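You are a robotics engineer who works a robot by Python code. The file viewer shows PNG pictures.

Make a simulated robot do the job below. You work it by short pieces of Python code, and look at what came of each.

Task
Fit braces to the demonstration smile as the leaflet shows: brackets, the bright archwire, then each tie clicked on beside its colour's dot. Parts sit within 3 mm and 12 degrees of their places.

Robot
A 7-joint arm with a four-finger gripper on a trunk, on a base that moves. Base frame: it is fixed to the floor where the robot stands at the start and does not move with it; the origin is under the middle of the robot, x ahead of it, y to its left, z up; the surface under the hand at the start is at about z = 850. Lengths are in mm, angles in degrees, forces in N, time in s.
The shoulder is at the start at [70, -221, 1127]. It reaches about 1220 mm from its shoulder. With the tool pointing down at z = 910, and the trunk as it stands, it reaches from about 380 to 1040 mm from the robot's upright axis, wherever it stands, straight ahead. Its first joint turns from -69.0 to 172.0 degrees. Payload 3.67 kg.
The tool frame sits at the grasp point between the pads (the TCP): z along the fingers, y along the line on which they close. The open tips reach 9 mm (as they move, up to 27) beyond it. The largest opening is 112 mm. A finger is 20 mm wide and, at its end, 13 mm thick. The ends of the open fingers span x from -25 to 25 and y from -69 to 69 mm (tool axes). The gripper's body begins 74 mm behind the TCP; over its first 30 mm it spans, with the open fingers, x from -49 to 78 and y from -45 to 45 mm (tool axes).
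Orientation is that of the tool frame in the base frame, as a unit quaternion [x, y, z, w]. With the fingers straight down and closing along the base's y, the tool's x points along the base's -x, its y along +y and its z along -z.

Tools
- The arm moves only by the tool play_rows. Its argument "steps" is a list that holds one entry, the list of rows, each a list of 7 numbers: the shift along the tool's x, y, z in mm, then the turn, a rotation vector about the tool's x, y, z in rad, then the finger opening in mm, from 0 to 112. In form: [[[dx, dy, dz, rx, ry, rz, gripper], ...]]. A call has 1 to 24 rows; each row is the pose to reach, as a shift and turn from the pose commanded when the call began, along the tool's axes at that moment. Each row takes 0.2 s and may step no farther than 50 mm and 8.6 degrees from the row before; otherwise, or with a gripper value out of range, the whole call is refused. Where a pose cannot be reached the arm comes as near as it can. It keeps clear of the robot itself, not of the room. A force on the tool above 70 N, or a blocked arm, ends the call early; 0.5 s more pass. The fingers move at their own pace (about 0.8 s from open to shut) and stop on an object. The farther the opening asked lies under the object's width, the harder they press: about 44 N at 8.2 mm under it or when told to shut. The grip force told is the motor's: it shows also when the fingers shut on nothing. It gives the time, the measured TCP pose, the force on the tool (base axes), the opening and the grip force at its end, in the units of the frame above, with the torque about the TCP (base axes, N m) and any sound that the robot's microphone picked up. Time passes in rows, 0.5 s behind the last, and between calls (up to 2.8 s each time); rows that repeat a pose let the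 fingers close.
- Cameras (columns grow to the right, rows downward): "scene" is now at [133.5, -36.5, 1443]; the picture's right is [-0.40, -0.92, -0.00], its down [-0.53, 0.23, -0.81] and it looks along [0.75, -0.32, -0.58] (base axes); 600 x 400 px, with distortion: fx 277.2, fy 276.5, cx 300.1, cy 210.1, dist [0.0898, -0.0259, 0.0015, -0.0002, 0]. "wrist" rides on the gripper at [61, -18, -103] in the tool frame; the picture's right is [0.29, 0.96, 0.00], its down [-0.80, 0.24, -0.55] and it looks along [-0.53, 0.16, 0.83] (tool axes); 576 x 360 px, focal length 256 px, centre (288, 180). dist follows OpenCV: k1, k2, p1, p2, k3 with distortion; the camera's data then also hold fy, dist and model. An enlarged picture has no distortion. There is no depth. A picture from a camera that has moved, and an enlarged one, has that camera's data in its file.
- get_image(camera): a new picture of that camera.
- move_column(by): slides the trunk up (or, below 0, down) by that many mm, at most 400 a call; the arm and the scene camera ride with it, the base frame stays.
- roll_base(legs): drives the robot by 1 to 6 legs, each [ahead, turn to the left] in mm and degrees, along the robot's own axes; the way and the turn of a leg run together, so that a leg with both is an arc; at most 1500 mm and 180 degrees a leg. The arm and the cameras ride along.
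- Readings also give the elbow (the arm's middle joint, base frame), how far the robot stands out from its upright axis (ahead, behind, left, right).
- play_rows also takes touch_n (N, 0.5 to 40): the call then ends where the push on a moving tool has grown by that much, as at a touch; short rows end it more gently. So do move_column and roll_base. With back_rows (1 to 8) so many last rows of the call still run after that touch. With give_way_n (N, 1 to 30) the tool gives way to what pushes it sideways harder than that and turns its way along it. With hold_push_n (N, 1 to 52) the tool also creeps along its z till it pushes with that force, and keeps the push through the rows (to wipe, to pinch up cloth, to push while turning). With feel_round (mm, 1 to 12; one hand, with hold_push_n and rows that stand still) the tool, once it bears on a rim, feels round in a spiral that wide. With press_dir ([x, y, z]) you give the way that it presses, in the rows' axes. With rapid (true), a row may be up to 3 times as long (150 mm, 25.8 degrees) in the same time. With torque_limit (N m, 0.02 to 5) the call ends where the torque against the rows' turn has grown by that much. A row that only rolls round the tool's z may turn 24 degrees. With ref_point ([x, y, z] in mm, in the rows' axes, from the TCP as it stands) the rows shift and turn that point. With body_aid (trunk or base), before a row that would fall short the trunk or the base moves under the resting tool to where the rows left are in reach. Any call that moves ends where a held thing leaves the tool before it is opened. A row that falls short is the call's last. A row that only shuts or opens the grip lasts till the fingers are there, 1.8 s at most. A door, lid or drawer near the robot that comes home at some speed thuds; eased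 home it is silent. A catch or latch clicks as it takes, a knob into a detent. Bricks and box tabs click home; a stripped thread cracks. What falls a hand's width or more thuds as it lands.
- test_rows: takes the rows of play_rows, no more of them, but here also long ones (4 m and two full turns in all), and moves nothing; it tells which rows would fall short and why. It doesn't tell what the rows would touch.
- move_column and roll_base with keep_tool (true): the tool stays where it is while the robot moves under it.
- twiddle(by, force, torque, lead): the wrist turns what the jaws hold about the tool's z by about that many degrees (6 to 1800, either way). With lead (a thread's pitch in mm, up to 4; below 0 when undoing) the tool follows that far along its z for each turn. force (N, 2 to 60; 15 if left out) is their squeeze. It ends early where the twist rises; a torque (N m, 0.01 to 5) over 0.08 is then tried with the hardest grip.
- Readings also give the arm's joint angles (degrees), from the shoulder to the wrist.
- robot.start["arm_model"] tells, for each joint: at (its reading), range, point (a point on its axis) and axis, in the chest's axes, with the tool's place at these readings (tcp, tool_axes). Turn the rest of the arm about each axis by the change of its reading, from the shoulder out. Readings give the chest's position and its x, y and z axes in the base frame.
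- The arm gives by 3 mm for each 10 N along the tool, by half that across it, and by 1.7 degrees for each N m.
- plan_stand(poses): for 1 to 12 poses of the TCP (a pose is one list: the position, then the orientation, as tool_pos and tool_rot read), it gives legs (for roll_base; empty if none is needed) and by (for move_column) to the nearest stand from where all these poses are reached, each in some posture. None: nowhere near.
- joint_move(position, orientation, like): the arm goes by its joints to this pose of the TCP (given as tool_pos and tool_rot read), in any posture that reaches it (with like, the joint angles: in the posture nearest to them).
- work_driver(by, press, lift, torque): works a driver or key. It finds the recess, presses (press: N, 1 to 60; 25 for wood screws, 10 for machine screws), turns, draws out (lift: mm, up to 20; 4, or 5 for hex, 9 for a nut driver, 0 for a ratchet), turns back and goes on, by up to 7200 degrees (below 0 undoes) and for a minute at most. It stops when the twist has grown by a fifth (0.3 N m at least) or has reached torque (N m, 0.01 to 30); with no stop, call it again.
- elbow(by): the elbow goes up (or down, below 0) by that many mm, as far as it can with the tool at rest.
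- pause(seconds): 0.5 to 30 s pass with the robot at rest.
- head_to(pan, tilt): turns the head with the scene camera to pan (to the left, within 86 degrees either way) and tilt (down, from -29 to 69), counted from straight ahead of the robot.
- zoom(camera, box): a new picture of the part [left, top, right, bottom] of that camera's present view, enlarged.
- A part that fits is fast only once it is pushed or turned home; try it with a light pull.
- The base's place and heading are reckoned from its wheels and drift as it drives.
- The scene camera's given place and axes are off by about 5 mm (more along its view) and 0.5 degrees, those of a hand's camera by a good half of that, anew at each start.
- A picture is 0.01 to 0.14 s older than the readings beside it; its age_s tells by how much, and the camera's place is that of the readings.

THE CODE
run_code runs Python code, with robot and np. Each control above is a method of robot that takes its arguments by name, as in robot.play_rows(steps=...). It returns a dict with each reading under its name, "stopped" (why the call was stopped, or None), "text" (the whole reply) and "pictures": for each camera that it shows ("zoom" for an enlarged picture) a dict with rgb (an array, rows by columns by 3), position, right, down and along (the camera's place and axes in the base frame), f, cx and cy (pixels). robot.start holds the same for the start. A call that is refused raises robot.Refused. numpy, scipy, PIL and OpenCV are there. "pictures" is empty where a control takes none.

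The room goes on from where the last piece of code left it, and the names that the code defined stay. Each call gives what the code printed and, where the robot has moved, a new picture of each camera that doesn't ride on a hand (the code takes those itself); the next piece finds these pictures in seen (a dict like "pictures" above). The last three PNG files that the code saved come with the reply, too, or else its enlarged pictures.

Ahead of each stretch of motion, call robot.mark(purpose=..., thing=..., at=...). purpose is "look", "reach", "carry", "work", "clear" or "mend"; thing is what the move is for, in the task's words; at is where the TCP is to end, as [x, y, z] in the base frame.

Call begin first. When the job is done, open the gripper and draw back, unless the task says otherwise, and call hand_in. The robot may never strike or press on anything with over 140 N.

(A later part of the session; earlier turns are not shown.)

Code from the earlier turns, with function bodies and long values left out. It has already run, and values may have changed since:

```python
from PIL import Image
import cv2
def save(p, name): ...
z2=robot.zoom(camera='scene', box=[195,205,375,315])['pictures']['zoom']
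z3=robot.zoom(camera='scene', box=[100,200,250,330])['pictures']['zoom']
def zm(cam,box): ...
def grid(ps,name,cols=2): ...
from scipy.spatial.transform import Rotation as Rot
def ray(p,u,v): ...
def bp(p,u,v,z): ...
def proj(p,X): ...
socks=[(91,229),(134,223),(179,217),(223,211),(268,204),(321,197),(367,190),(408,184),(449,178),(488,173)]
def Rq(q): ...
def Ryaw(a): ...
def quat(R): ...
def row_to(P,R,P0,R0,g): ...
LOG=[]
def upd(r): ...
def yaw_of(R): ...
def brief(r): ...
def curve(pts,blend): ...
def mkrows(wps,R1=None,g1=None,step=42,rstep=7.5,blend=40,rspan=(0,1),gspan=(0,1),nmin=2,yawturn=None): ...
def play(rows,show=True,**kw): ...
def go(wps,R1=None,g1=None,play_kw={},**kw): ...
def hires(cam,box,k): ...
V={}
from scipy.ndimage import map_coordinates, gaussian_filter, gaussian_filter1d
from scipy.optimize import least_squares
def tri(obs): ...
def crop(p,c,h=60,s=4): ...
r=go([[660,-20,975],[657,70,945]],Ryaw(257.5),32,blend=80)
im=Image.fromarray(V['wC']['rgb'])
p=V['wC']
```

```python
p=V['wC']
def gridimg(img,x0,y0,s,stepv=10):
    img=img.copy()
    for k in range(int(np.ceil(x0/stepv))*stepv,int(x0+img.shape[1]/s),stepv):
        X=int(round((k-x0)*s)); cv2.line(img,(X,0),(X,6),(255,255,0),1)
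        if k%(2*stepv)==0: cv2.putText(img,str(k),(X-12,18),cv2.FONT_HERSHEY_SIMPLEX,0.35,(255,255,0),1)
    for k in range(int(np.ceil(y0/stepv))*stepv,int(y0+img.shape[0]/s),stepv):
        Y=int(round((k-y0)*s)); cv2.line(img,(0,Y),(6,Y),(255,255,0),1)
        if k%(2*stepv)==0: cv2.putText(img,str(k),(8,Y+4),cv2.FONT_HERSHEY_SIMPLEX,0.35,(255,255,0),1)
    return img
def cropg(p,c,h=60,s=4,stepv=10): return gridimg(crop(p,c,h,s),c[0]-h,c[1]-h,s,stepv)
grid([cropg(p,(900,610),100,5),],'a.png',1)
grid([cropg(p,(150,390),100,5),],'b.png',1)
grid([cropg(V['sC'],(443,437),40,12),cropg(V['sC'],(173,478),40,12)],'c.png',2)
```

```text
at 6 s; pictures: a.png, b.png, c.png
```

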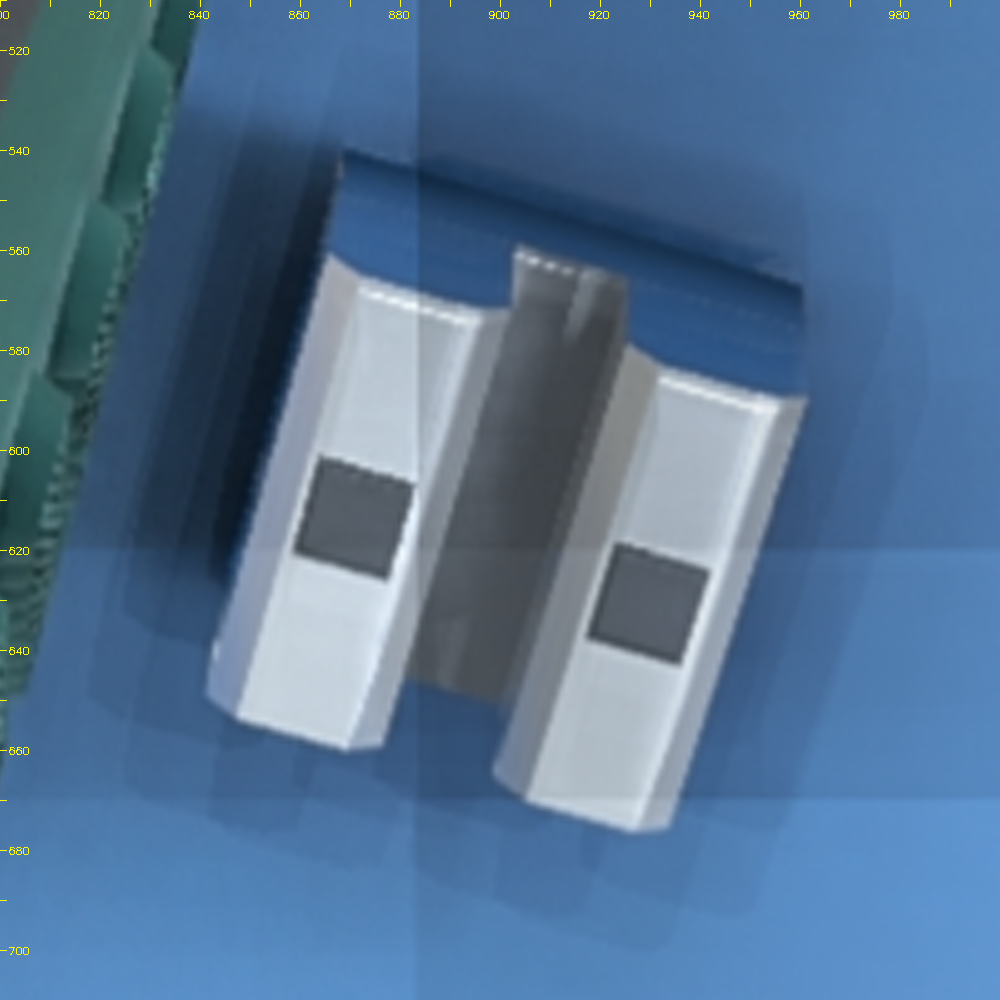

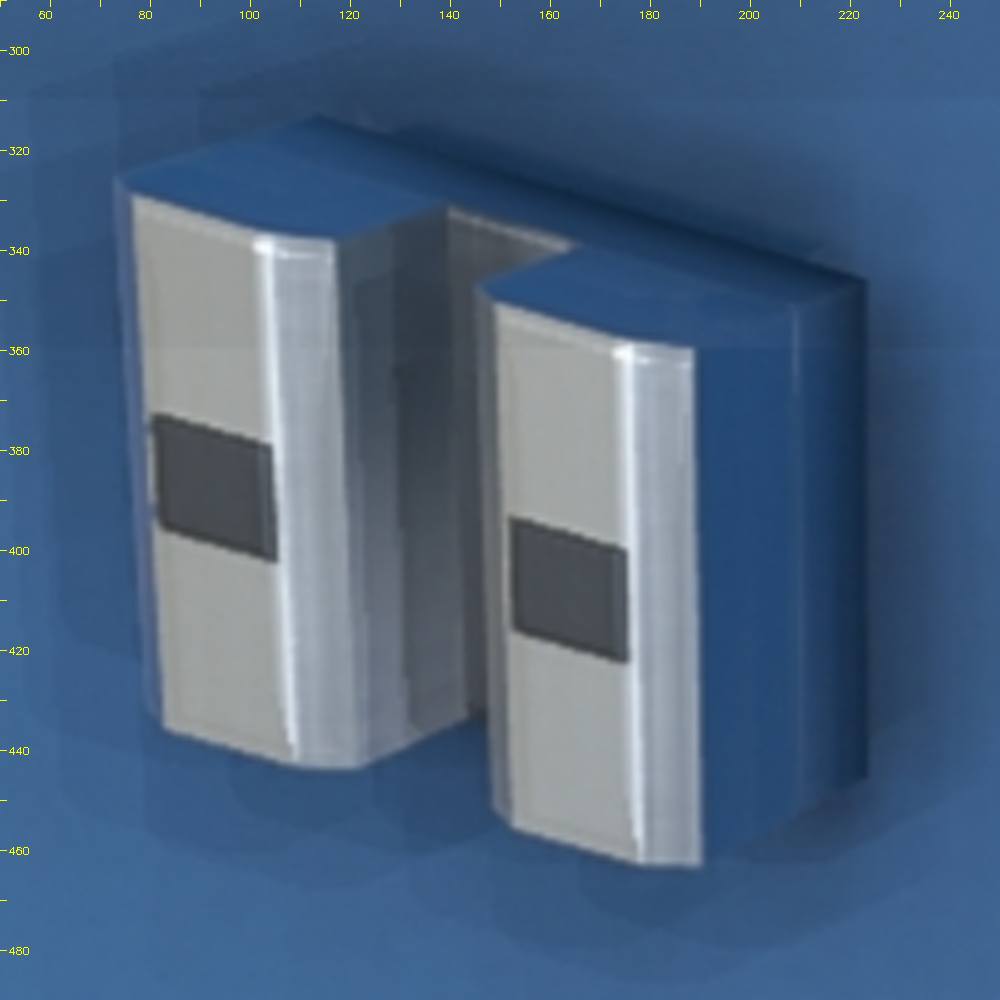

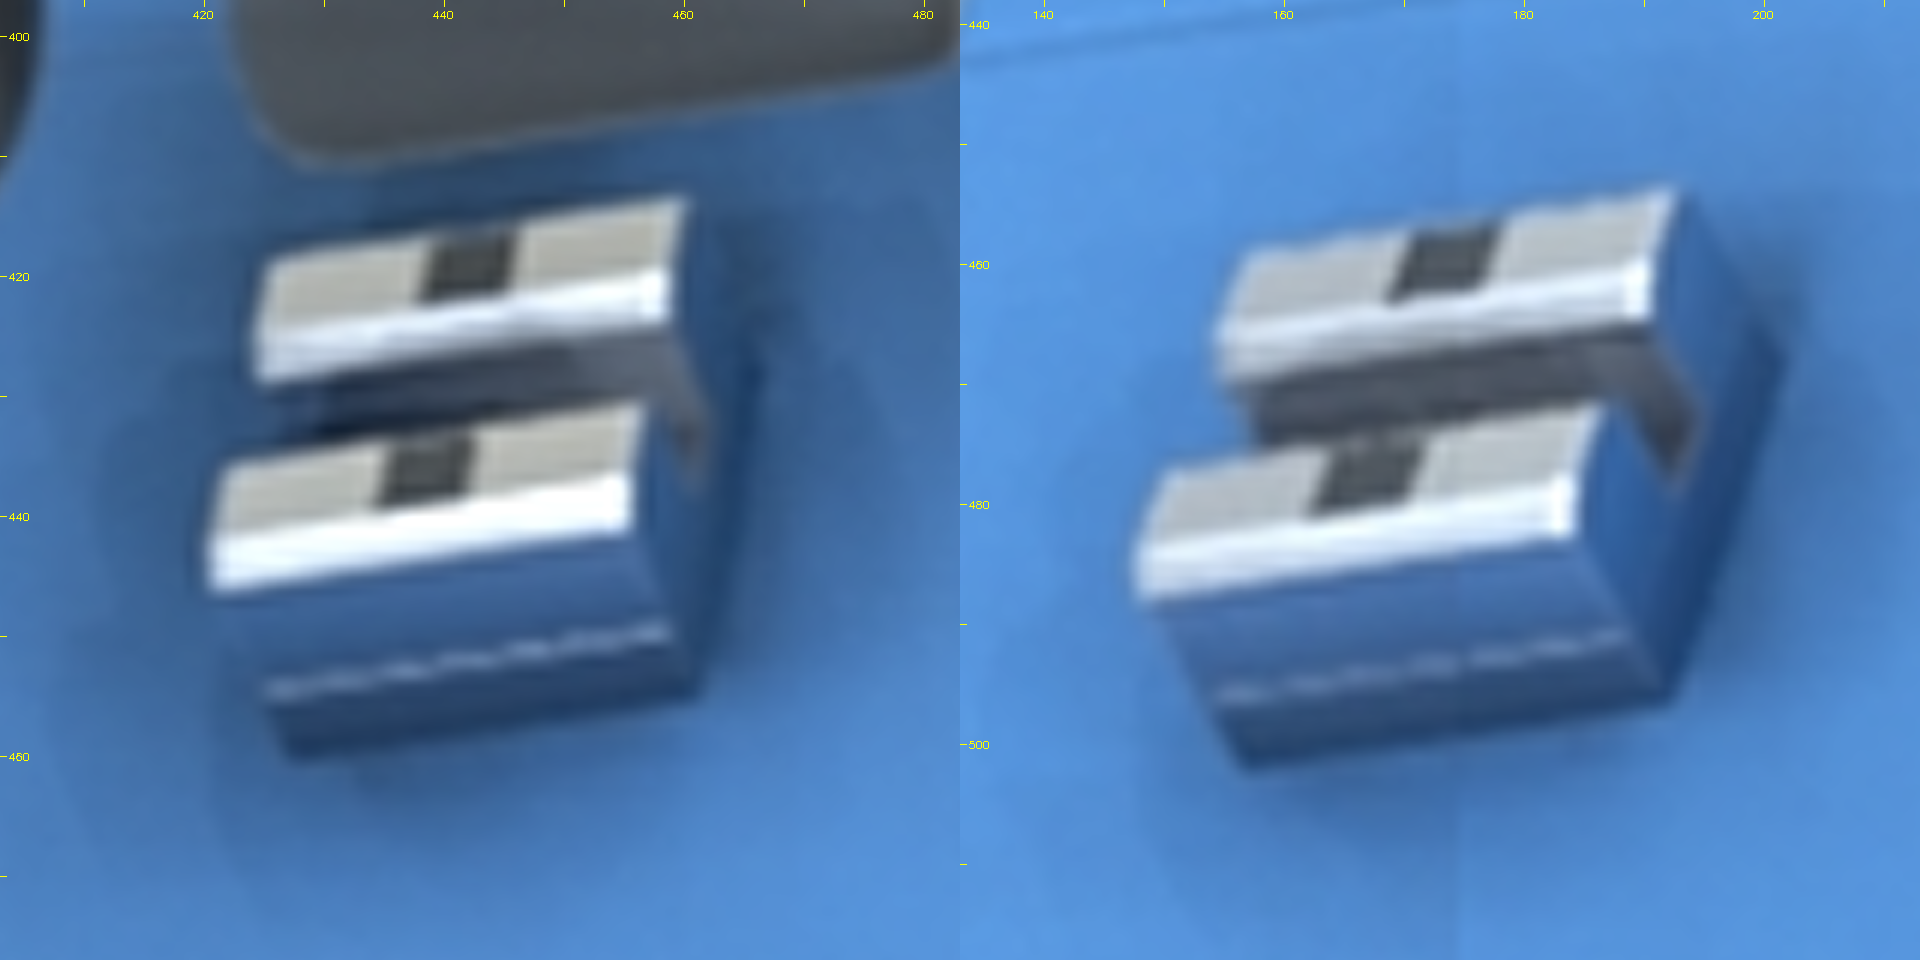

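```python
np.set_printoptions(precision=4,suppress=True,linewidth=160)
for k in ('s0','sA','sB','sC'): print(k,V[k]['position'],V[k]['right'],V[k]['along'])
np.set_printoptions(precision=2,suppress=True,linewidth=160)
for l in LOG: print(l['chest position'],l['chest axes'],l['robot x, y, heading'])
def gray(p):
    if 'gray' not in p: p['gray']=gaussian_filter(p['rgb'].astype(np.float32).mean(2),0.7)
    return p['gray']
def refine_quad(p,Q,rng=6,pol=1,frac=0.7,first=True):
    # Q 4x2 image corners; pol=1: outside brighter
    G=gray(p); Q=np.array(Q,float); c=Q.mean(0); lines=[]; res=[]
    for i in range(4):
        a,b=Q[i],Q[(i+1)%4]; t=(b-a)/np.linalg.norm(b-a); n=np.array([t[1],-t[0]])
        if n@((a+b)/2-c)<0: n=-n
        ts=np.linspace(0.5-frac/2,0.5+frac/2,15); ds=np.arange(-rng,rng+0.01,0.25)
        pts=a+ts[:,None]*(b-a)
        XY=pts[:,None,:]+ds[None,:,None]*n
        pr=map_coordinates(G,[XY[...,1],XY[...,0]],order=1,mode='nearest')
        g=pol*gaussian_filter1d(pr,2,axis=1,order=1)
        E=[]
        for j in range(len(ts)):
            gj=g[j]; m=gj.max()
            pk=[k for k in range(1,len(gj)-1) if gj[k]>=gj[k-1] and gj[k]>gj[k+1] and gj[k]>(0.22*m if first else 0.999*m)]
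            if not pk: continue
            k=pk[-1]; dk=0.5*(gj[k-1]-gj[k+1])/(gj[k-1]-2*gj[k]+gj[k+1])
            E.append((ts[j],ds[k]+0.25*dk))
        if len(E)<6: return None,None
        E=np.array(E); 
        s=least_squares(lambda x:x[0]+x[1]*(E[:,0]-0.5)-E[:,1],[np.median(E[:,1]),0],loss='cauchy',f_scale=0.3)
        res.append(np.median(np.abs(s.fun)))
        A=a+n*(s.x[0]-0.5*s.x[1]); B=b+n*(s.x[0]+0.5*s.x[1]); lines.append(np.cross(np.r_[A,1],np.r_[B,1]))
    out=[]
    for i in range(4):
        x=np.cross(lines[i-1],lines[i]); out.append(x[:2]/x[2])
    return np.array(out),max(res)
def rect(c,yaw,a,b):
    # a along u (wire), b along n
    t=np.radians(yaw); n=np.array([np.cos(t),np.sin(t),0]); u=np.array([-np.sin(t),np.cos(t),0])
    return np.array([np.array(c)+sa*a/2*u+sb*b/2*n for sa,sb in ((1,1),(1,-1),(-1,-1),(-1,1))])
init={'wA':{9:(530,288),8:(555,338),7:(576,386),6:(596,428),5:(614,469),4:(633,508),3:(648,541)},
      'wB':{5:(456,144),4:(417,285),3:(391,385),2:(370,462),1:(352,531),0:(338,587)}}
SQ={}
tiles=[]
for k,d in init.items():
    p=V[k]
    for i,(u,v) in d.items():
        c=bp(p,2*u,2*v,882); Q=proj(p,rect(c,-12.5,10.5,7.5))
        Q1,e=refine_quad(p,Q,7); Q1,e=refine_quad(p,Q1,4); SQ[k,i]=Q1
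        W=np.array([bp(p,*q,882) for q in Q1])
        print(k,i,W.mean(0),np.linalg.norm(W-np.roll(W,-1,0),axis=1),'%.2f'%e)
        im=crop(p,Q1.mean(0),50,3); cv2.polylines(im,[np.round((Q1-Q1.mean(0)+50)*3).astype(np.int32)],True,(255,0,0),1); tiles.append(im)
grid(tiles,'a.png',5)
```

```text
s0 [ 133.5  -36.5 1443. ] [-0.3961 -0.9182 -0.0004] [ 0.7476 -0.3222 -0.5807]
sA [ 133.1  -36.6 1442.9] [-0.3961 -0.9182 -0.0005] [ 0.7477 -0.3222 -0.5806]
sB [ 133.7  -36.3 1442.9] [-0.3961 -0.9182 -0.0002] [ 0.7475 -0.3223 -0.5809]
sC [ 133.6  -36.  1442.9] [-0.396  -0.9182  0.    ] [ 0.7475 -0.3224 -0.5807]
[0.4, -1.2, 1127.0] [[1.0, 0.0, 0.0001], [0.0, 1.0, 0.0005], [-0.0001, -0.0005, 1.0]] [2.3, -3.8, 0.2]
[0.8, -0.9, 1127.1] [[1.0, 0.0, -0.0003], [0.0, 1.0, 0.0003], [0.0003, -0.0003, 1.0]] [2.3, -3.8, 0.2]
[0.7, -0.7, 1127.1] [[1.0, 0.0, -0.0002], [0.0, 1.0, 0.0001], [0.0002, -0.0001, 1.0]] [2.3, -3.8, 0.2]
wA 9 [ 622.95 -374.61  882.  ] [ 7.44 10.54  7.52 10.47] 0.07
wA 8 [ 630.61 -340.85  882.  ] [ 7.4  10.48  7.52 10.47] 0.08
wA 7 [ 638.73 -305.12  882.  ] [ 7.38 10.48  7.48 10.47] 0.07
wA 6 [ 646.74 -269.83  882.  ] [ 7.39 10.5   7.43 10.37] 0.05
wA 5 [ 655.42 -231.55  882.  ] [ 7.3  10.37  7.43 10.37] 0.08
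wA 4 [ 665.22 -188.31  882.  ] [ 7.2  10.31  7.49 10.39] 0.08
wA 3 [ 673.89 -149.94  882.  ] [ 7.17 10.22  7.37 10.3 ] 0.08
wB 5 [ 654.13 -232.23  882.  ] [ 7.17 10.47  7.25 10.55] 0.19
wB 4 [ 663.8  -189.45  882.  ] [ 7.61 10.47  7.04 10.55] 0.09
wB 3 [ 672.4  -151.47  882.  ] [ 7.48 10.48  7.41 10.52] 0.08
wB 2 [ 680.36 -116.41  882.  ] [ 7.48 10.44  7.4  10.5 ] 0.08
wB 1 [688.45 -80.85 882.  ] [ 7.46 10.46  7.36 10.51] 0.10
wB 0 [696.11 -47.15 882.  ] [ 7.5  10.44  7.35 10.34] 0.10
at 6 s; pictures: a.png
```

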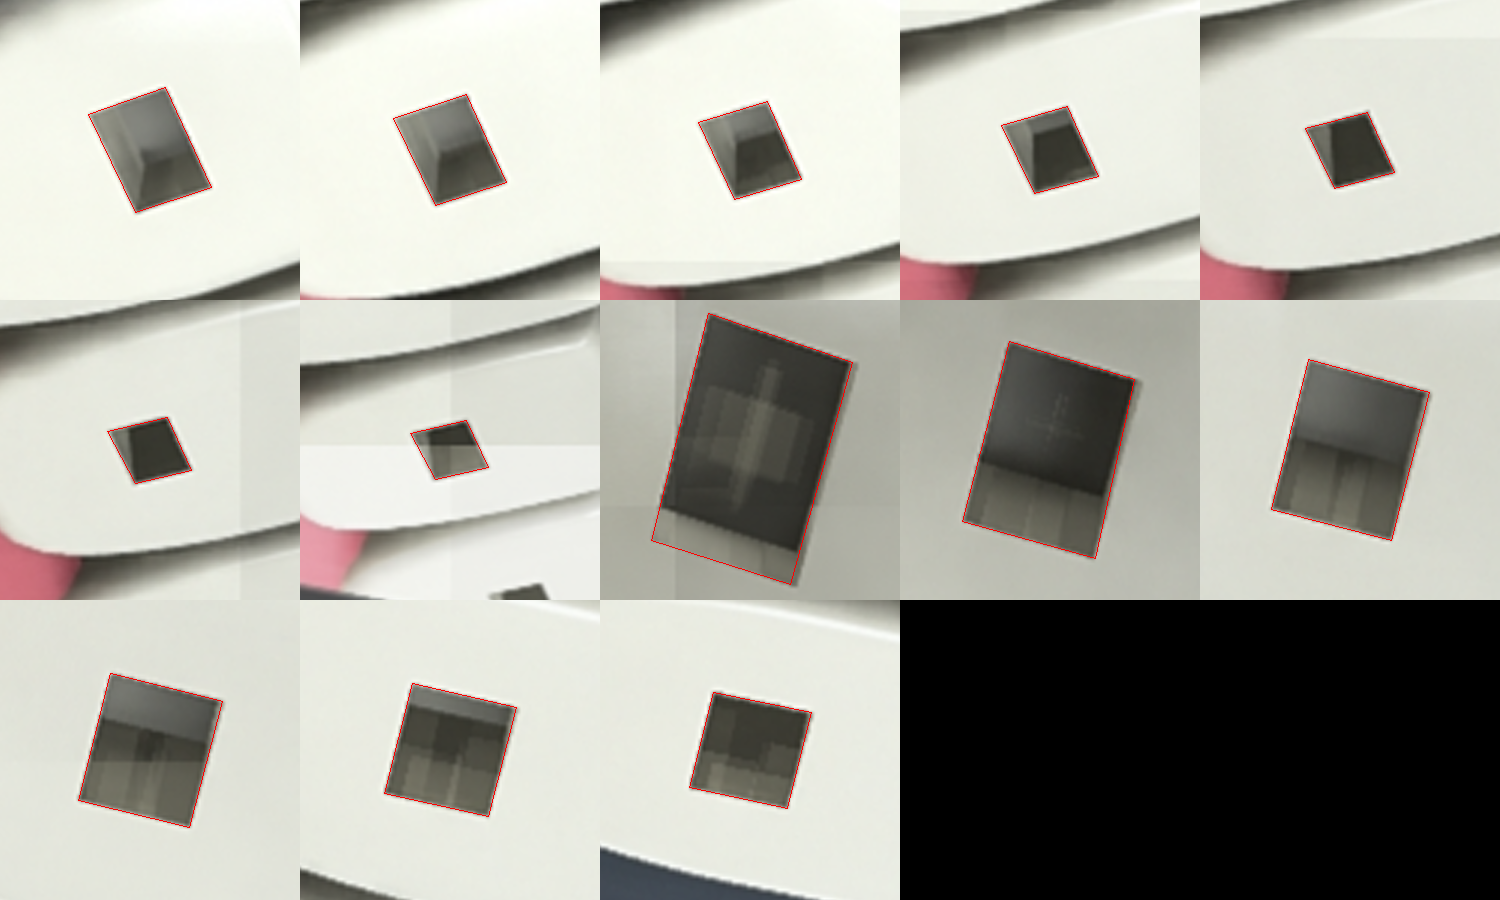

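```python
pw=V['w0']
RN=np.diag([-1.,1,-1]).T@np.stack([pw['right'],pw['down'],pw['along']],1)
U,_,Wt=np.linalg.svd(RN); RN=U@Wt
CN=np.array([61.1,-17.1,-103.2])
def camR(p):
    U,_,Wt=np.linalg.svd(np.stack([p['right'],p['down'],p['along']],1)); return U@Wt
def toolpose(p):
    R=camR(p)@RN.T; return np.array(p['position'])-R@CN,R
for k in ('w0','wA','wB','wC'):
    P,R=toolpose(V[k]); print(k,P,'%.2f'%yaw_of(R),np.degrees(R[:2,2]),'reading-',V[k]['P']-P)
def projT(p,X,c=None,Rc=None):
    c=CN if c is None else c; Rc=RN if Rc is None else Rc
    q=(np.atleast_2d(X)-c)@Rc
    return np.stack([p['cx']+p['f']*q[:,0]/q[:,2],p['cy']+p['f']*q[:,1]/q[:,2]],1)
for k,zt,nm in (('wA',18,'a.png'),('wB',22,'b.png'),('wC',25,'c.png')):
    p=V[k]; o=p['open']/2; t=[]
    for s in (-1,1):
        for x in (25,5,-5,-25):
            c=np.round(projT(p,[x,s*o,zt])[0]/10)*10; t.append(cropg(p,c,45,4))
    grid(t,nm,4)
```

```text
w0 [ 462.8 -570.5 1094.3] 180.00 [-0.  0.] reading- [-0.6 -0.6 -1.6]
wA [ 571.39 -409.93 1031.38] 219.96 [0.02 0.07] reading- [-1.99  0.53 -0.98]
wB [ 648.7  -198.69  985.5 ] 257.47 [-0.26 -0.19] reading- [ 1.1  -0.31 -1.3 ]
wC [655.32  68.97 947.75] 257.38 [ 0.31 -0.21] reading- [-0.52 -1.07 -1.15]
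at 6 s; pictures: a.png, b.png, c.png
```

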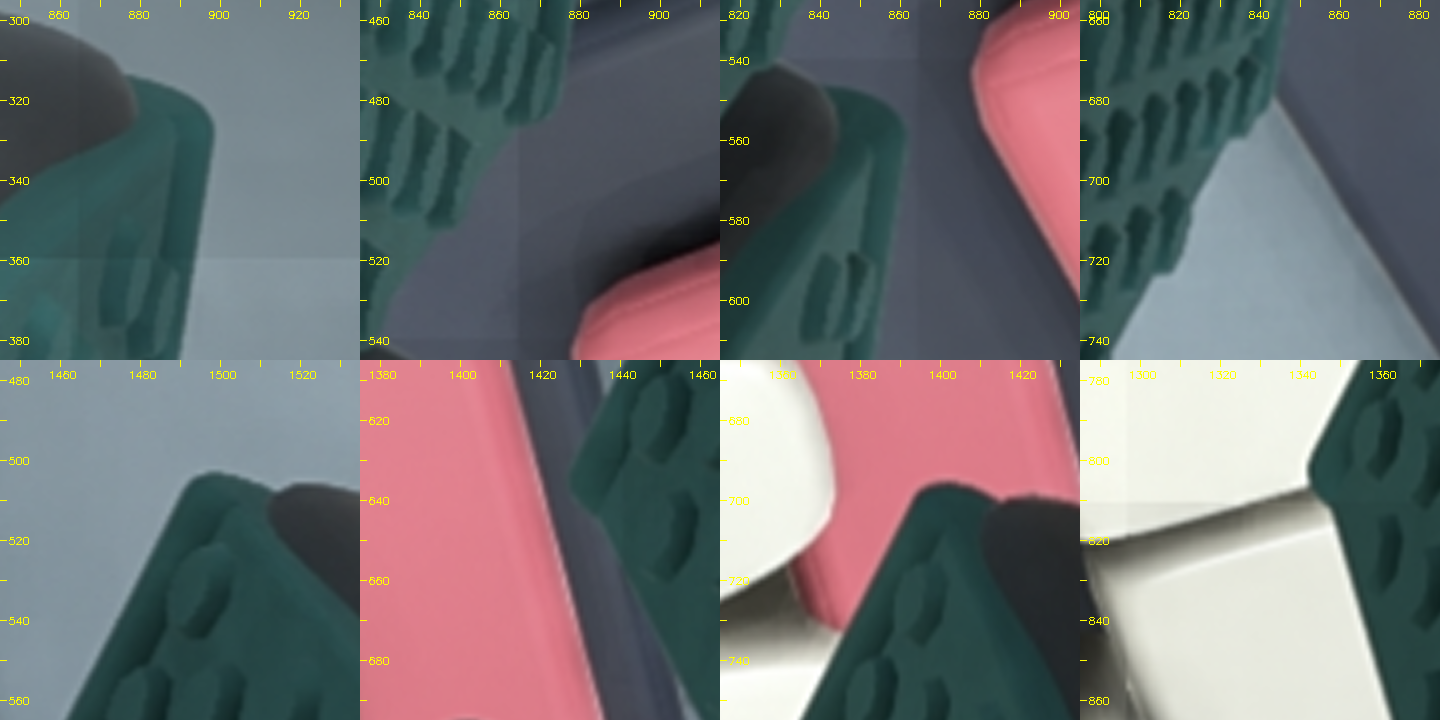

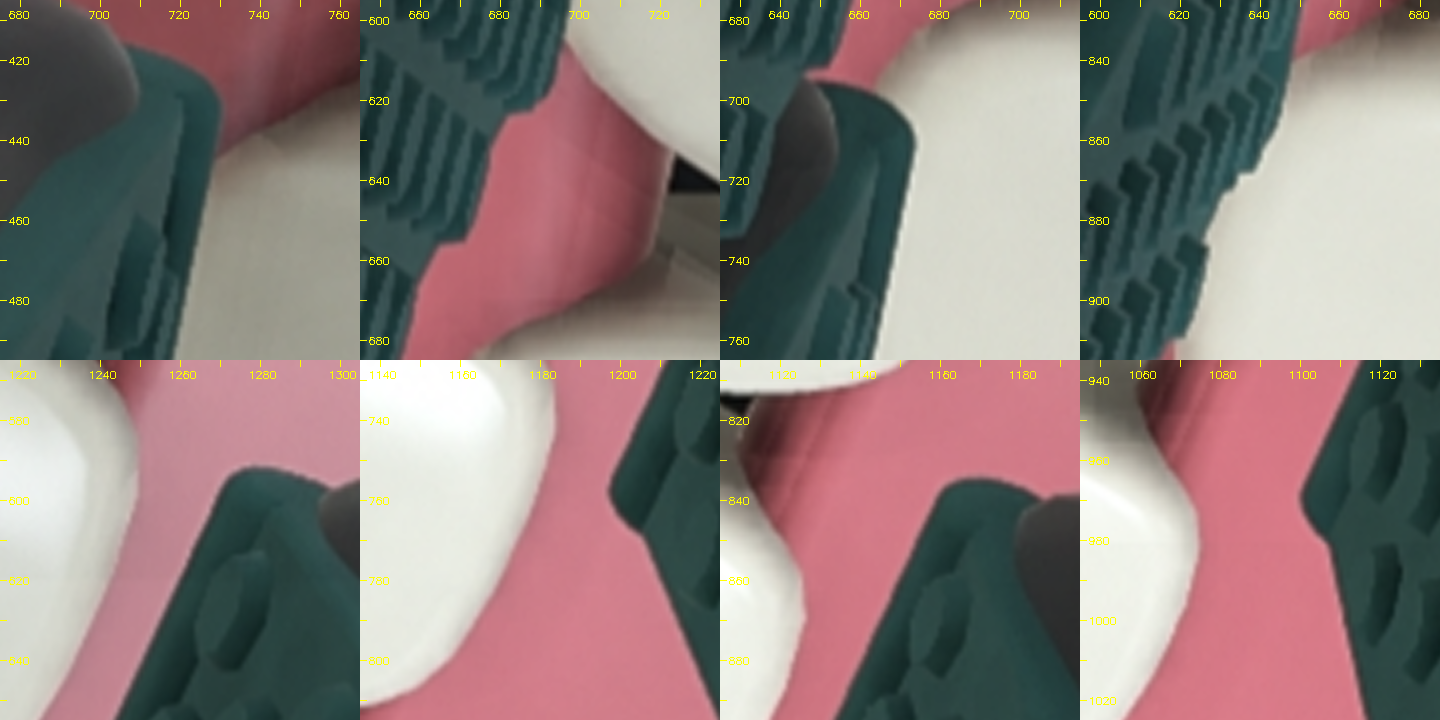

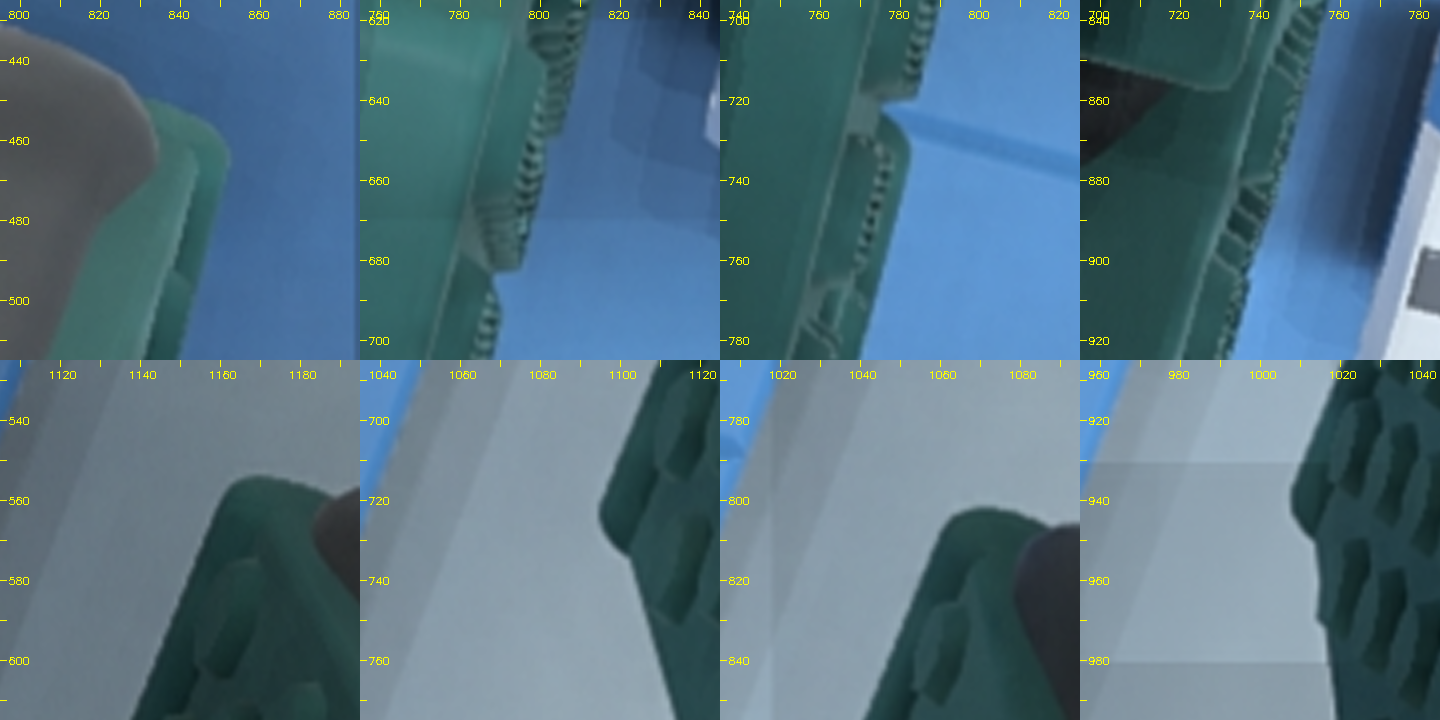

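```python
p=V['w0']; t=[]
for s in (-1,1):
    for x in (25,5,-5,-25):
        c=np.round(projT(p,[x,s*56,6])[0]/10)*10; t.append(cropg(p,c,45,4))
grid(t,'a.png',4)
def dark_marks(p,c,yaw,zt,sep=4.4):
    # two dark marks on a bracket top
    t=np.radians(yaw); n=np.array([np.cos(t),np.sin(t),0]); out=[]
    for s in (1,-1):
        Q=proj(p,rect(np.array([c[0],c[1],zt])+s*sep*n,yaw,3,3)); out.append(Q)
    return out
# marks of first bracket, by hand
for q in ([(864,601),(883,607),(877,626),(858.5,620.5)],[(923,618.5),(942,624),(936,643),(917,637.5)],[(80.5,372.5),(105,379),(106,402.5),(82,396)],[(152,393),(176,400),(176,423),(152.5,416)]):
    W=np.array([bp(V['wC'],*x,872) for x in q]); print(W.mean(0),np.linalg.norm(W-np.roll(W,-1,0),axis=1))
for q in [(865.5,561),(961,589.5),(934,675.5),(841.5,648.5),(902,571.5),(925,579)]: print(bp(V['wC'],*q,871))
for q in [(868.5,540),(960.5,567.5)]: print(bp(V['wC'],*q,862))
save(V['s0'],'b.png')
Image.fromarray(V['w0']['rgb'][500:1400,1150:2305]).save('c.png')
```

```text
[664.28  74.66 872.  ] [2.88 3.06 2.81 3.1 ]
[655.54  76.65 872.  ] [2.9  3.08 2.93 3.07]
[768.61  50.92 872.  ] [3.06 3.11 3.03 3.08]
[759.89  52.89 872.  ] [3.04 3.11 3.01 3.08]
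[665.38  67.22 871.  ]
[651.38  70.42 871.  ]
[654.37  84.08 871.  ]
[668.42  80.79 871.  ]
[660.07  68.38 871.  ]
[656.7   69.24 871.  ]
[665.42  67.05 862.  ]
[651.4   70.23 862.  ]
at 6 s; pictures: a.png, c.png
```

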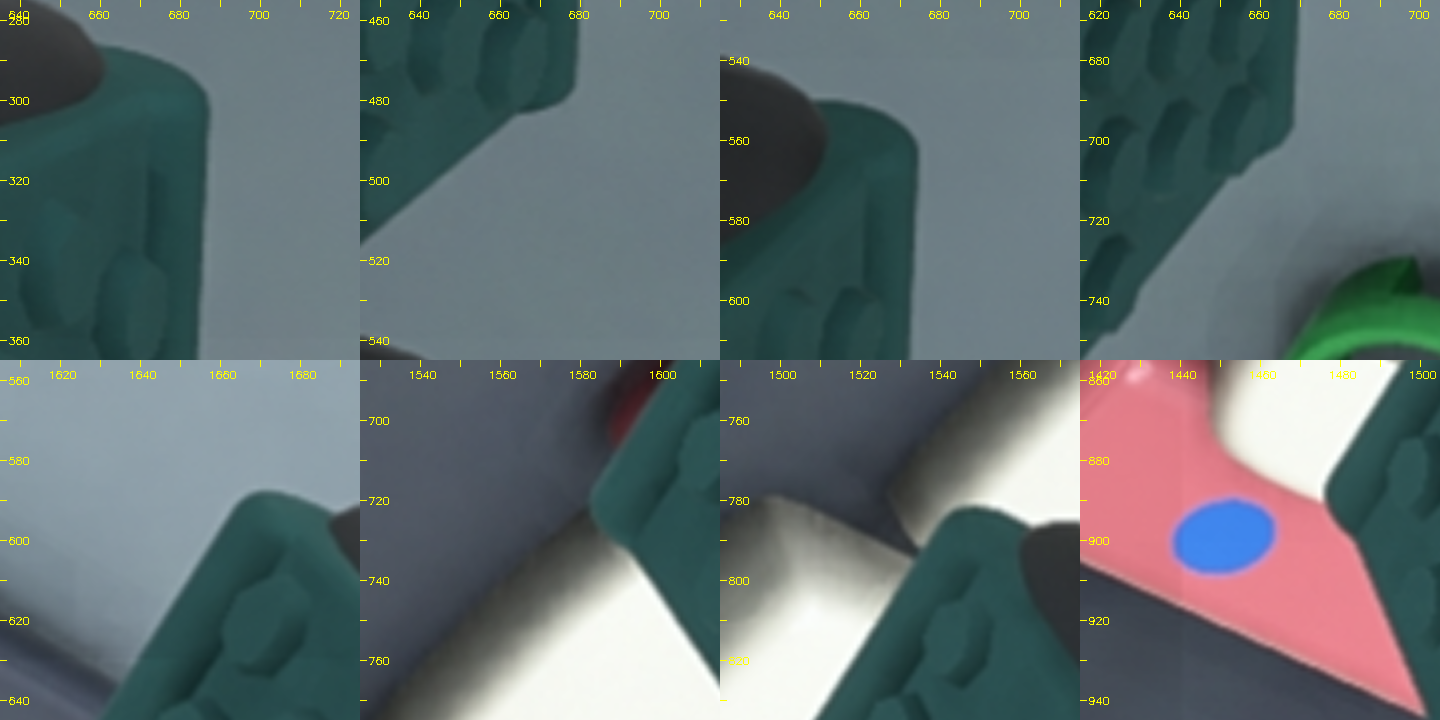

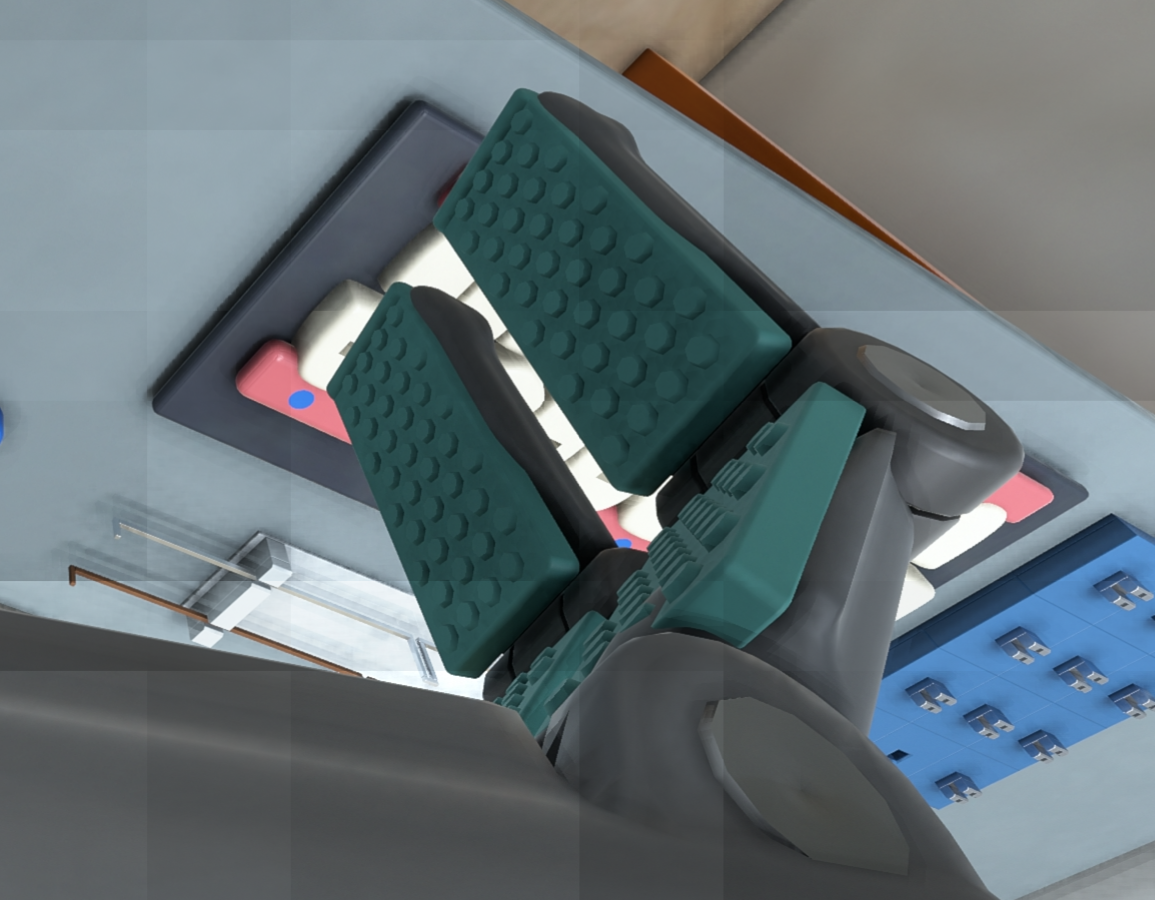

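```python
from scipy import ndimage as ndi
def blob(p,c,h,score,frac=0.5,seed=None):
    x0,y0=int(round(c[0]))-h,int(round(c[1]))-h
    H,W=p['rgb'].shape[:2]
    if x0<0 or y0<0 or x0+2*h>=W or y0+2*h>=H: return None
    win=p['rgb'][y0:y0+2*h+1,x0:x0+2*h+1].astype(np.float32); s=gaussian_filter(score(win),0.6)
    yy,xx=np.mgrid[:2*h+1,:2*h+1]; seed=h*0.6 if seed is None else seed
    m=(yy-h)**2+(xx-h)**2<=seed**2
    k=np.argmax(np.where(m,s,-1e9)); hi=s.flat[k]; lo=np.percentile(s,25)
    lab,_=ndi.label(s>lo+frac*(hi-lo)); M=lab==lab.flat[k]
    if M[0].any() or M[-1].any() or M[:,0].any() or M[:,-1].any(): return None
    return np.array([x0+xx[M].mean(),y0+yy[M].mean()]),M.sum(),hi-lo
sc_dot=lambda w:(np.maximum(w[...,1],w[...,2])-w[...,0])/(w.sum(2)+30)*300
sc_dark=lambda w:-w.mean(2)
OBS=[] # (view, name, uv, sigma)
s0=V['s0']
for i,(u,v) in enumerate(socks):
    X=bp(z2,u,v,882); c=proj(s0,X)[0]; Q=proj(s0,rect(X,-12.5,10.4,7.4)); Q1,e=refine_quad(s0,Q,3,first=False); Q1,e=refine_quad(s0,Q1,2,first=False); SQ['s0',i]=Q1
for (k,i),Q in SQ.items():
    for j in range(4): OBS.append((k,('S',i,j),Q[j],1.5 if (k=='wB' and i>3) else 0.5))
dots0=[(93,203),(134,197),(178,191),(220,186),(265,179),(316,172),(360,166),(400,161),(440,155),(477,150)]
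for i,(u,v) in enumerate(dots0):
    b=blob(s0,proj(s0,bp(z2,u,v,875))[0],22,sc_dot); OBS.append(('s0',('D',i),b[0],0.3))
for k,d in {'wA':{9:(476,304),8:(502,353),7:(526,398),6:(549,439),5:(569,477),4:(590,516),3:(607,547)},'wB':{5:(346,107),0:(265,567)},'w0':{9:(725.5,449.5)}}.items():
    for i,(u,v) in d.items():
        b=blob(V[k],(2*u,2*v),60 if k=='wB' else 30,sc_dot); OBS.append((k,('D',i),b[0],0.3))
# brackets: tray cell (row r along n, col c along u)
tn=np.array([104.35,-23.75,0])/2; tu=np.array([-tn[1],tn[0],0])
B0=np.array([659.9,75.65,872.])
cells=[(r_,c_) for r_ in range(3) for c_ in range(3)]+[(3,2)]
z3pts={(3,2):(207,178),(2,2):(192,218),(1,2):(177,265),(0,2):(159,316),(2,1):(254,211),(1,1):(242,255),(0,1):(228,306),(2,0):(316,202),(1,0):(306,245),(0,0):(296,296)}
tiles=[]
for cell in cells:
    X=bp(z3,*z3pts[cell],872)
    tiles.append(cropg(s0,np.round(proj(s0,X)[0]),30,5))
grid(tiles,'a.png',5)
tiles=[cropg(V['wC'],(2*u,2*v),70,3) for u,v in [(451,308),(408,450),(374,562),(271,255),(70,200),(78,370),(83,497)]]
grid(tiles,'b.png',4)
```

```text
at 6 s; pictures: a.png, b.png
```

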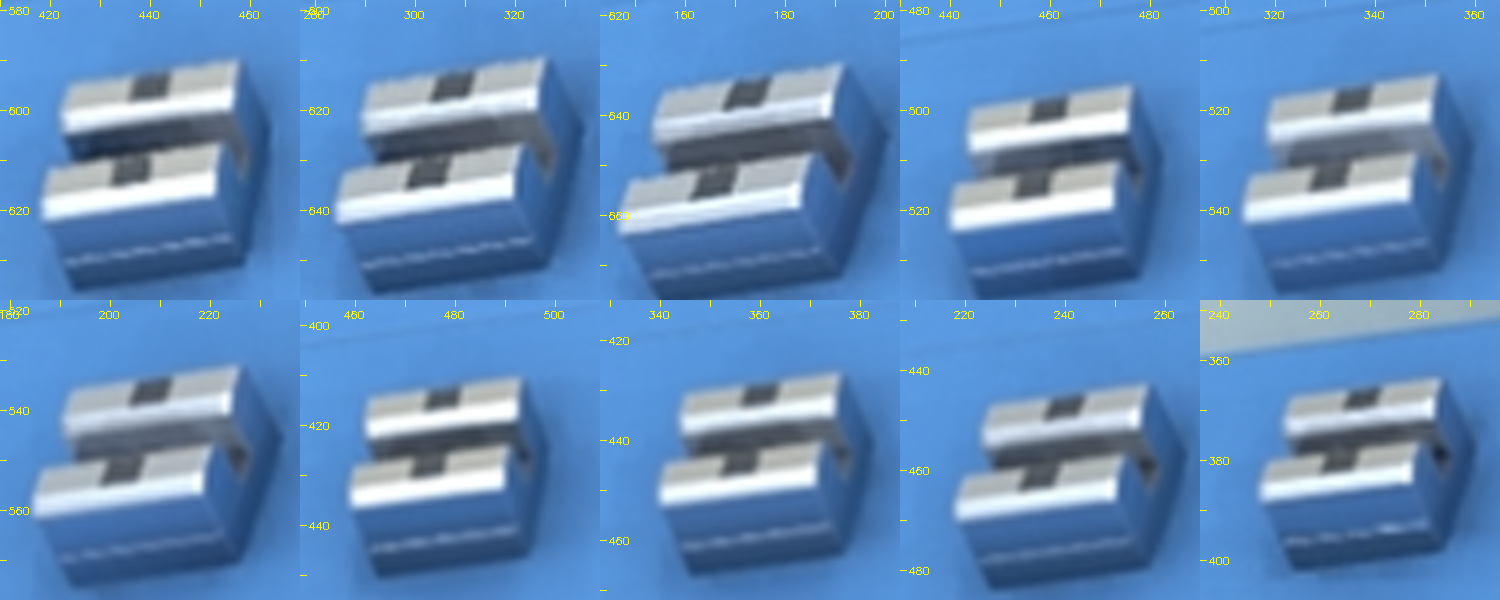

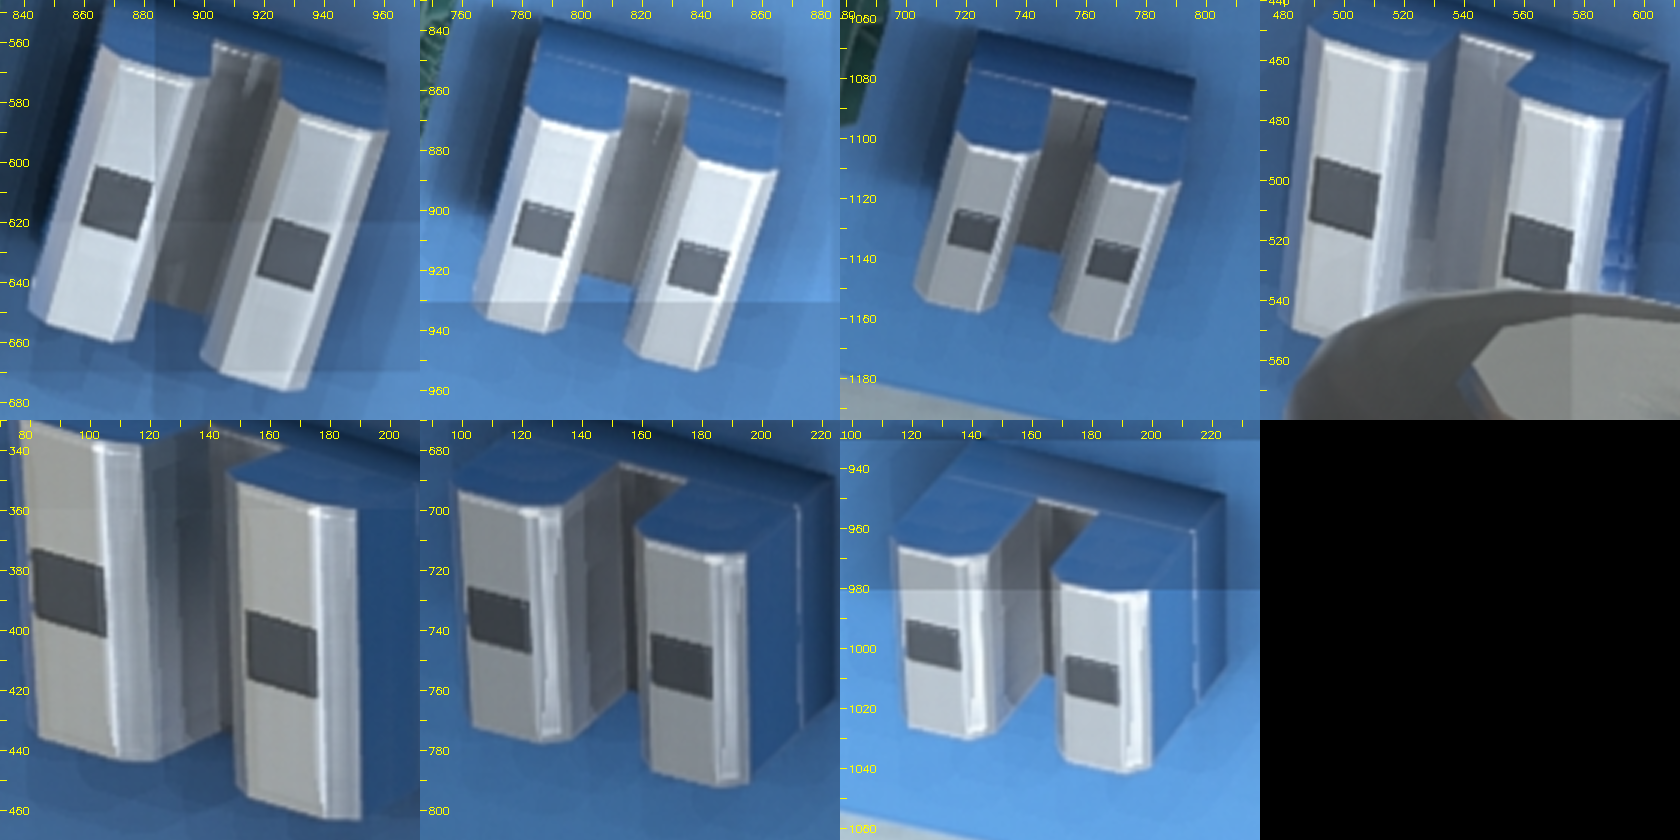

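```python
for cell,c in {(0,0):(440,595),(0,1):(307.5,615),(0,2):(172.5,635.5),(1,0):(459.5,500),(1,1):(335.5,518),(1,2):(208,536),(2,0):(477.5,415),(2,1):(360,431),(2,2):(240,447.5),(3,2):(268.5,367.7)}.items():
    OBS.append(('s0',('B',cell,1),np.array(c,float),0.5))
for (cell,s),c in {((0,0),1):(871,613.5),((0,0),-1):(929.5,630.7),((0,1),1):(787.5,906),((0,1),-1):(839,919),((0,2),1):(723,1131),((0,2),-1):(768.5,1141),((1,0),1):(500.5,506),((2,0),1):(93.5,387.5),((2,0),-1):(164,408),((2,1),1):(112.5,737),((2,1),-1):(173,751.5),((2,2),1):(127,998.5),((2,2),-1):(180,1010.5)}.items():
    OBS.append(('wC',('B',cell,s),np.array(c,float),0.5))
FING={'w0':{(-1,25):(688,295),(-1,5):(679,479),(-1,-5):(675,556),(-1,-25):(669,697),(1,25):(1667,586),(1,5):(1581,722),(1,-5):(1544,780),(1,-25):(1474,889)},
'wA':{(-1,25):(899,321),(-1,-5):(862,552),(1,25):(1493,501),(1,5):(1426,636),(1,-5):(1396,684),(1,-25):(1340,804)},
'wB':{(-1,25):(731,424),(-1,-5):(675,704),(1,25):(1273,590),(1,5):(1196,760),(1,-5):(1162,833),(1,-25):(1099,972)},
'wC':{(-1,25):(854,456),(-1,-5):(784,726),(1,25):(1162,553),(1,5):(1093,726),(1,-5):(1063,802),(1,-25):(1007,941)}}
class Par:
    def __init__(s,d): s.keys=list(d); s.shape={k:np.shape(d[k]) for k in d}; s.x=np.concatenate([np.ravel(d[k]) for k in d]).astype(float)
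    def un(s,x):
        o={};i=0
        for k in s.keys:
            n=int(np.prod(s.shape[k])); o[k]=x[i:i+n].reshape(s.shape[k]) if s.shape[k] else x[i]; i+=n
        return o
def nu(yaw):
    t=np.radians(yaw); return np.array([np.cos(t),np.sin(t),0]),np.array([-np.sin(t),np.cos(t),0])
def campose(p,q,k=None):
    pre='w' if p['cam']=='wrist' else 's'
    R=camR(p); C=np.array(p['position'])+R@q[pre+'t']; R=R@Rot.from_rotvec(np.radians(q[pre+'r'])).as_matrix()
    return C,R
def pj(p,C,R,X):
    c=(np.atleast_2d(X)-C)@R
    return np.stack([p['cx']+p['f']*c[:,0]/c[:,2],p['cy']+p['f']*c[:,1]/c[:,2]],1)
def point(name,q):
    n,u=nu(q['myaw'])
    if name[0]=='S':
        i=name[1]; us=q['su'][4-i] if i<5 else -q['su'][i-5]
        return rect(q['mc']+us*u,q['myaw'],*q['sab'])[name[2]]
    if name[0]=='D':
        i=name[1]; us=q['su'][4-i] if i<5 else -q['su'][i-5]
        return q['mc']+us*u+q['dn'][0]*n+[0,0,q['dn'][1]]
    if name[0]=='B':
        n,u=nu(q['tyaw']); (r_,c_),s=name[1],name[2]; d=q['db'][cells.index((r_,c_))]
        return q['tc']+(r_*q['tp']+d[0]+s*q['sep'])*n+(c_*q['tp']+d[1])*u
q0=dict(wt=np.zeros(3),wr=np.zeros(3),st=np.zeros(3),sr=np.zeros(3),myaw=-12.7,mc=[659,-211,882.],su=[22,61,97,133,168.],sab=[10.4,7.4],dn=[35,-5.],tyaw=-12.7,tc=B0,tp=52.,sep=4.4,db=np.zeros((10,2)),tz=[9.,18,22,25],fxy=[0.,0],fw=10.,fo=0.)
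PAR=Par(q0)
def resid(x,det=False):
    q=PAR.un(x); cams={k:campose(V[k],q) for k in set(o[0] for o in OBS)|set(FING)}; out=[]; D=[]
    for k,name,uv,sg in OBS:
        e=pj(V[k],*cams[k],point(name,q))[0]-uv; out+=list(e/sg); D.append((k,name,e))
    for j,(k,d) in enumerate(FING.items()):
        P,R=toolpose(V[k])
        for (s,xx),uv in d.items():
            xm=15*np.sign(xx); xx2=xm+np.sign(xx-xm)*q['fw']
            X=P+R@np.array([xx2+q['fxy'][0],s*(V[k]['open']/2+q['fo'])+q['fxy'][1],q['tz'][j]])
            e=pj(V[k],*cams[k],X)[0]-uv; out+=list(e/2.5); D.append((k,(s,xx),e))
    out+=list(q['wt']/3)+list(q['wr']/0.3)+list(q['st']/5)+list(q['sr']/0.5)+list(q['db'].ravel()/0.4)+list(q['fxy']/1.0)+[q['fo']/0.7]
    return D if det else np.array(out)
sol=least_squares(resid,PAR.x,loss='soft_l1',f_scale=2); Q=PAR.un(sol.x)
sd=PAR.un(np.sqrt(np.diag(np.linalg.pinv(sol.jac.T@sol.jac))))
for k in Q: print(k,np.round(Q[k],2).tolist(),'+-',np.round(sd[k],2).tolist() if k!='db' else '')
D=resid(sol.x,True)
for k in ('s0','w0','wA','wB','wC'):
    for t in 'SDB':
        e=np.array([d[2] for d in D if d[0]==k and d[1][0]==t]); 
        if len(e): print(k,t,len(e),e.mean(0),np.sqrt((e**2).mean(0)))
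for d in D:
    if d[1][0] in (1,-1): print(d,end='; ')
```

```text
wt [1.66, -1.25, -1.26] +- [0.41, 1.55, 2.23]
wr [0.17, -0.34, -0.08] +- [0.04, 0.06, 0.06]
st [3.52, -0.3, -5.21] +- [1.14, 2.48, 1.67]
sr [0.33, -0.2, 0.57] +- [0.11, 0.1, 0.03]
myaw -12.87 +- 0.06
mc [658.75, -213.36, 882.41] +- [0.25, 0.37, 2.69]
su [21.92, 60.86, 96.77, 133.19, 167.63] +- [0.04, 0.06, 0.08, 0.1, 0.12]
sab [10.35, 7.36] +- [0.04, 0.04]
dn [32.89, -2.69] +- [0.05, 0.07]
tyaw -12.83 +- 0.13
tc [659.49, 71.09, 877.91] +- [0.35, 0.52, 2.72]
tp 52.02 +- 0.15
sep 4.33 +- 0.02
db [[-0.05, 0.01], [-0.0, -0.12], [0.13, -0.16], [-0.18, 0.07], [-0.12, -0.13], [0.01, -0.05], [-0.12, 0.07], [0.07, 0.13], [0.22, 0.14], [0.05, 0.05]] +- 
tz [6.22, 19.53, 22.12, 23.77] +- [2.7, 2.73, 2.72, 2.73]
fxy [4.21, 0.63] +- [0.42, 0.29]
fw 10.12 +- 0.07
fo 0.15 +- 0.12
s0 S 40 [-0.05 -0.  ] [0.25 0.25]
s0 D 10 [0.1  0.03] [0.14 0.05]
s0 B 10 [-0.08 -0.09] [0.17 0.19]
w0 D 1 [-5.64  2.35] [5.64 2.35]
wA S 28 [-0.05 -0.06] [0.3  0.19]
wA D 7 [ 0.24 -0.04] [0.37 0.07]
wB S 24 [ 0.01 -0.09] [0.55 0.54]
wB D 2 [-0.47  0.04] [0.85 0.34]
wC B 13 [ 0.02 -0.03] [0.15 0.17]
('w0', (-1, 25), array([-0.4 , -0.55])); ('w0', (-1, 5), array([0.32, 0.58])); ('w0', (-1, -5), array([0.86, 0.92])); ('w0', (-1, -25), array([0.55, 0.79])); ('w0', (1, 25), array([ 0.2 , -0.81])); ('w0', (1, 5), array([-0.93,  0.31])); ('w0', (1, -5), array([-1.04,  0.7 ])); ('w0', (1, -25), array([ 0.28, -0.21])); ('wA', (-1, 25), array([-0.33, -0.97])); ('wA', (-1, -5), array([ 0.99, -0.02])); ('wA', (1, 25), array([ 0.52, -1.1 ])); ('wA', (1, 5), array([-1.13, -0.54])); ('wA', (1, -5), array([-0.58,  9.63])); ('wA', (1, -25), array([ 0.55, -2.01])); ('wB', (-1, 25), array([0.4 , 0.84])); ('wB', (-1, -5), array([0.43, 0.24])); ('wB', (1, 25), array([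 0.03, -0.86])); ('wB', (1, 5), array([-1.21,  0.56])); ('wB', (1, -5), array([-0.8 ,  1.16])); ('wB', (1, -25), array([-0.4 , -0.68])); ('wC', (-1, 25), array([-2.5 ,  0.44])); ('wC', (-1, -5), array([-0.83, -0.04])); ('wC', (1, 25), array([ 1.91, -1.61])); ('wC', (1, 5), array([0.81, 0.21])); ('wC', (1, -5), array([ 0.72, -0.76])); ('wC', (1, -25), array([0.66, 0.03]));
at 6 s; pictures: none, as the robot has not moved
```

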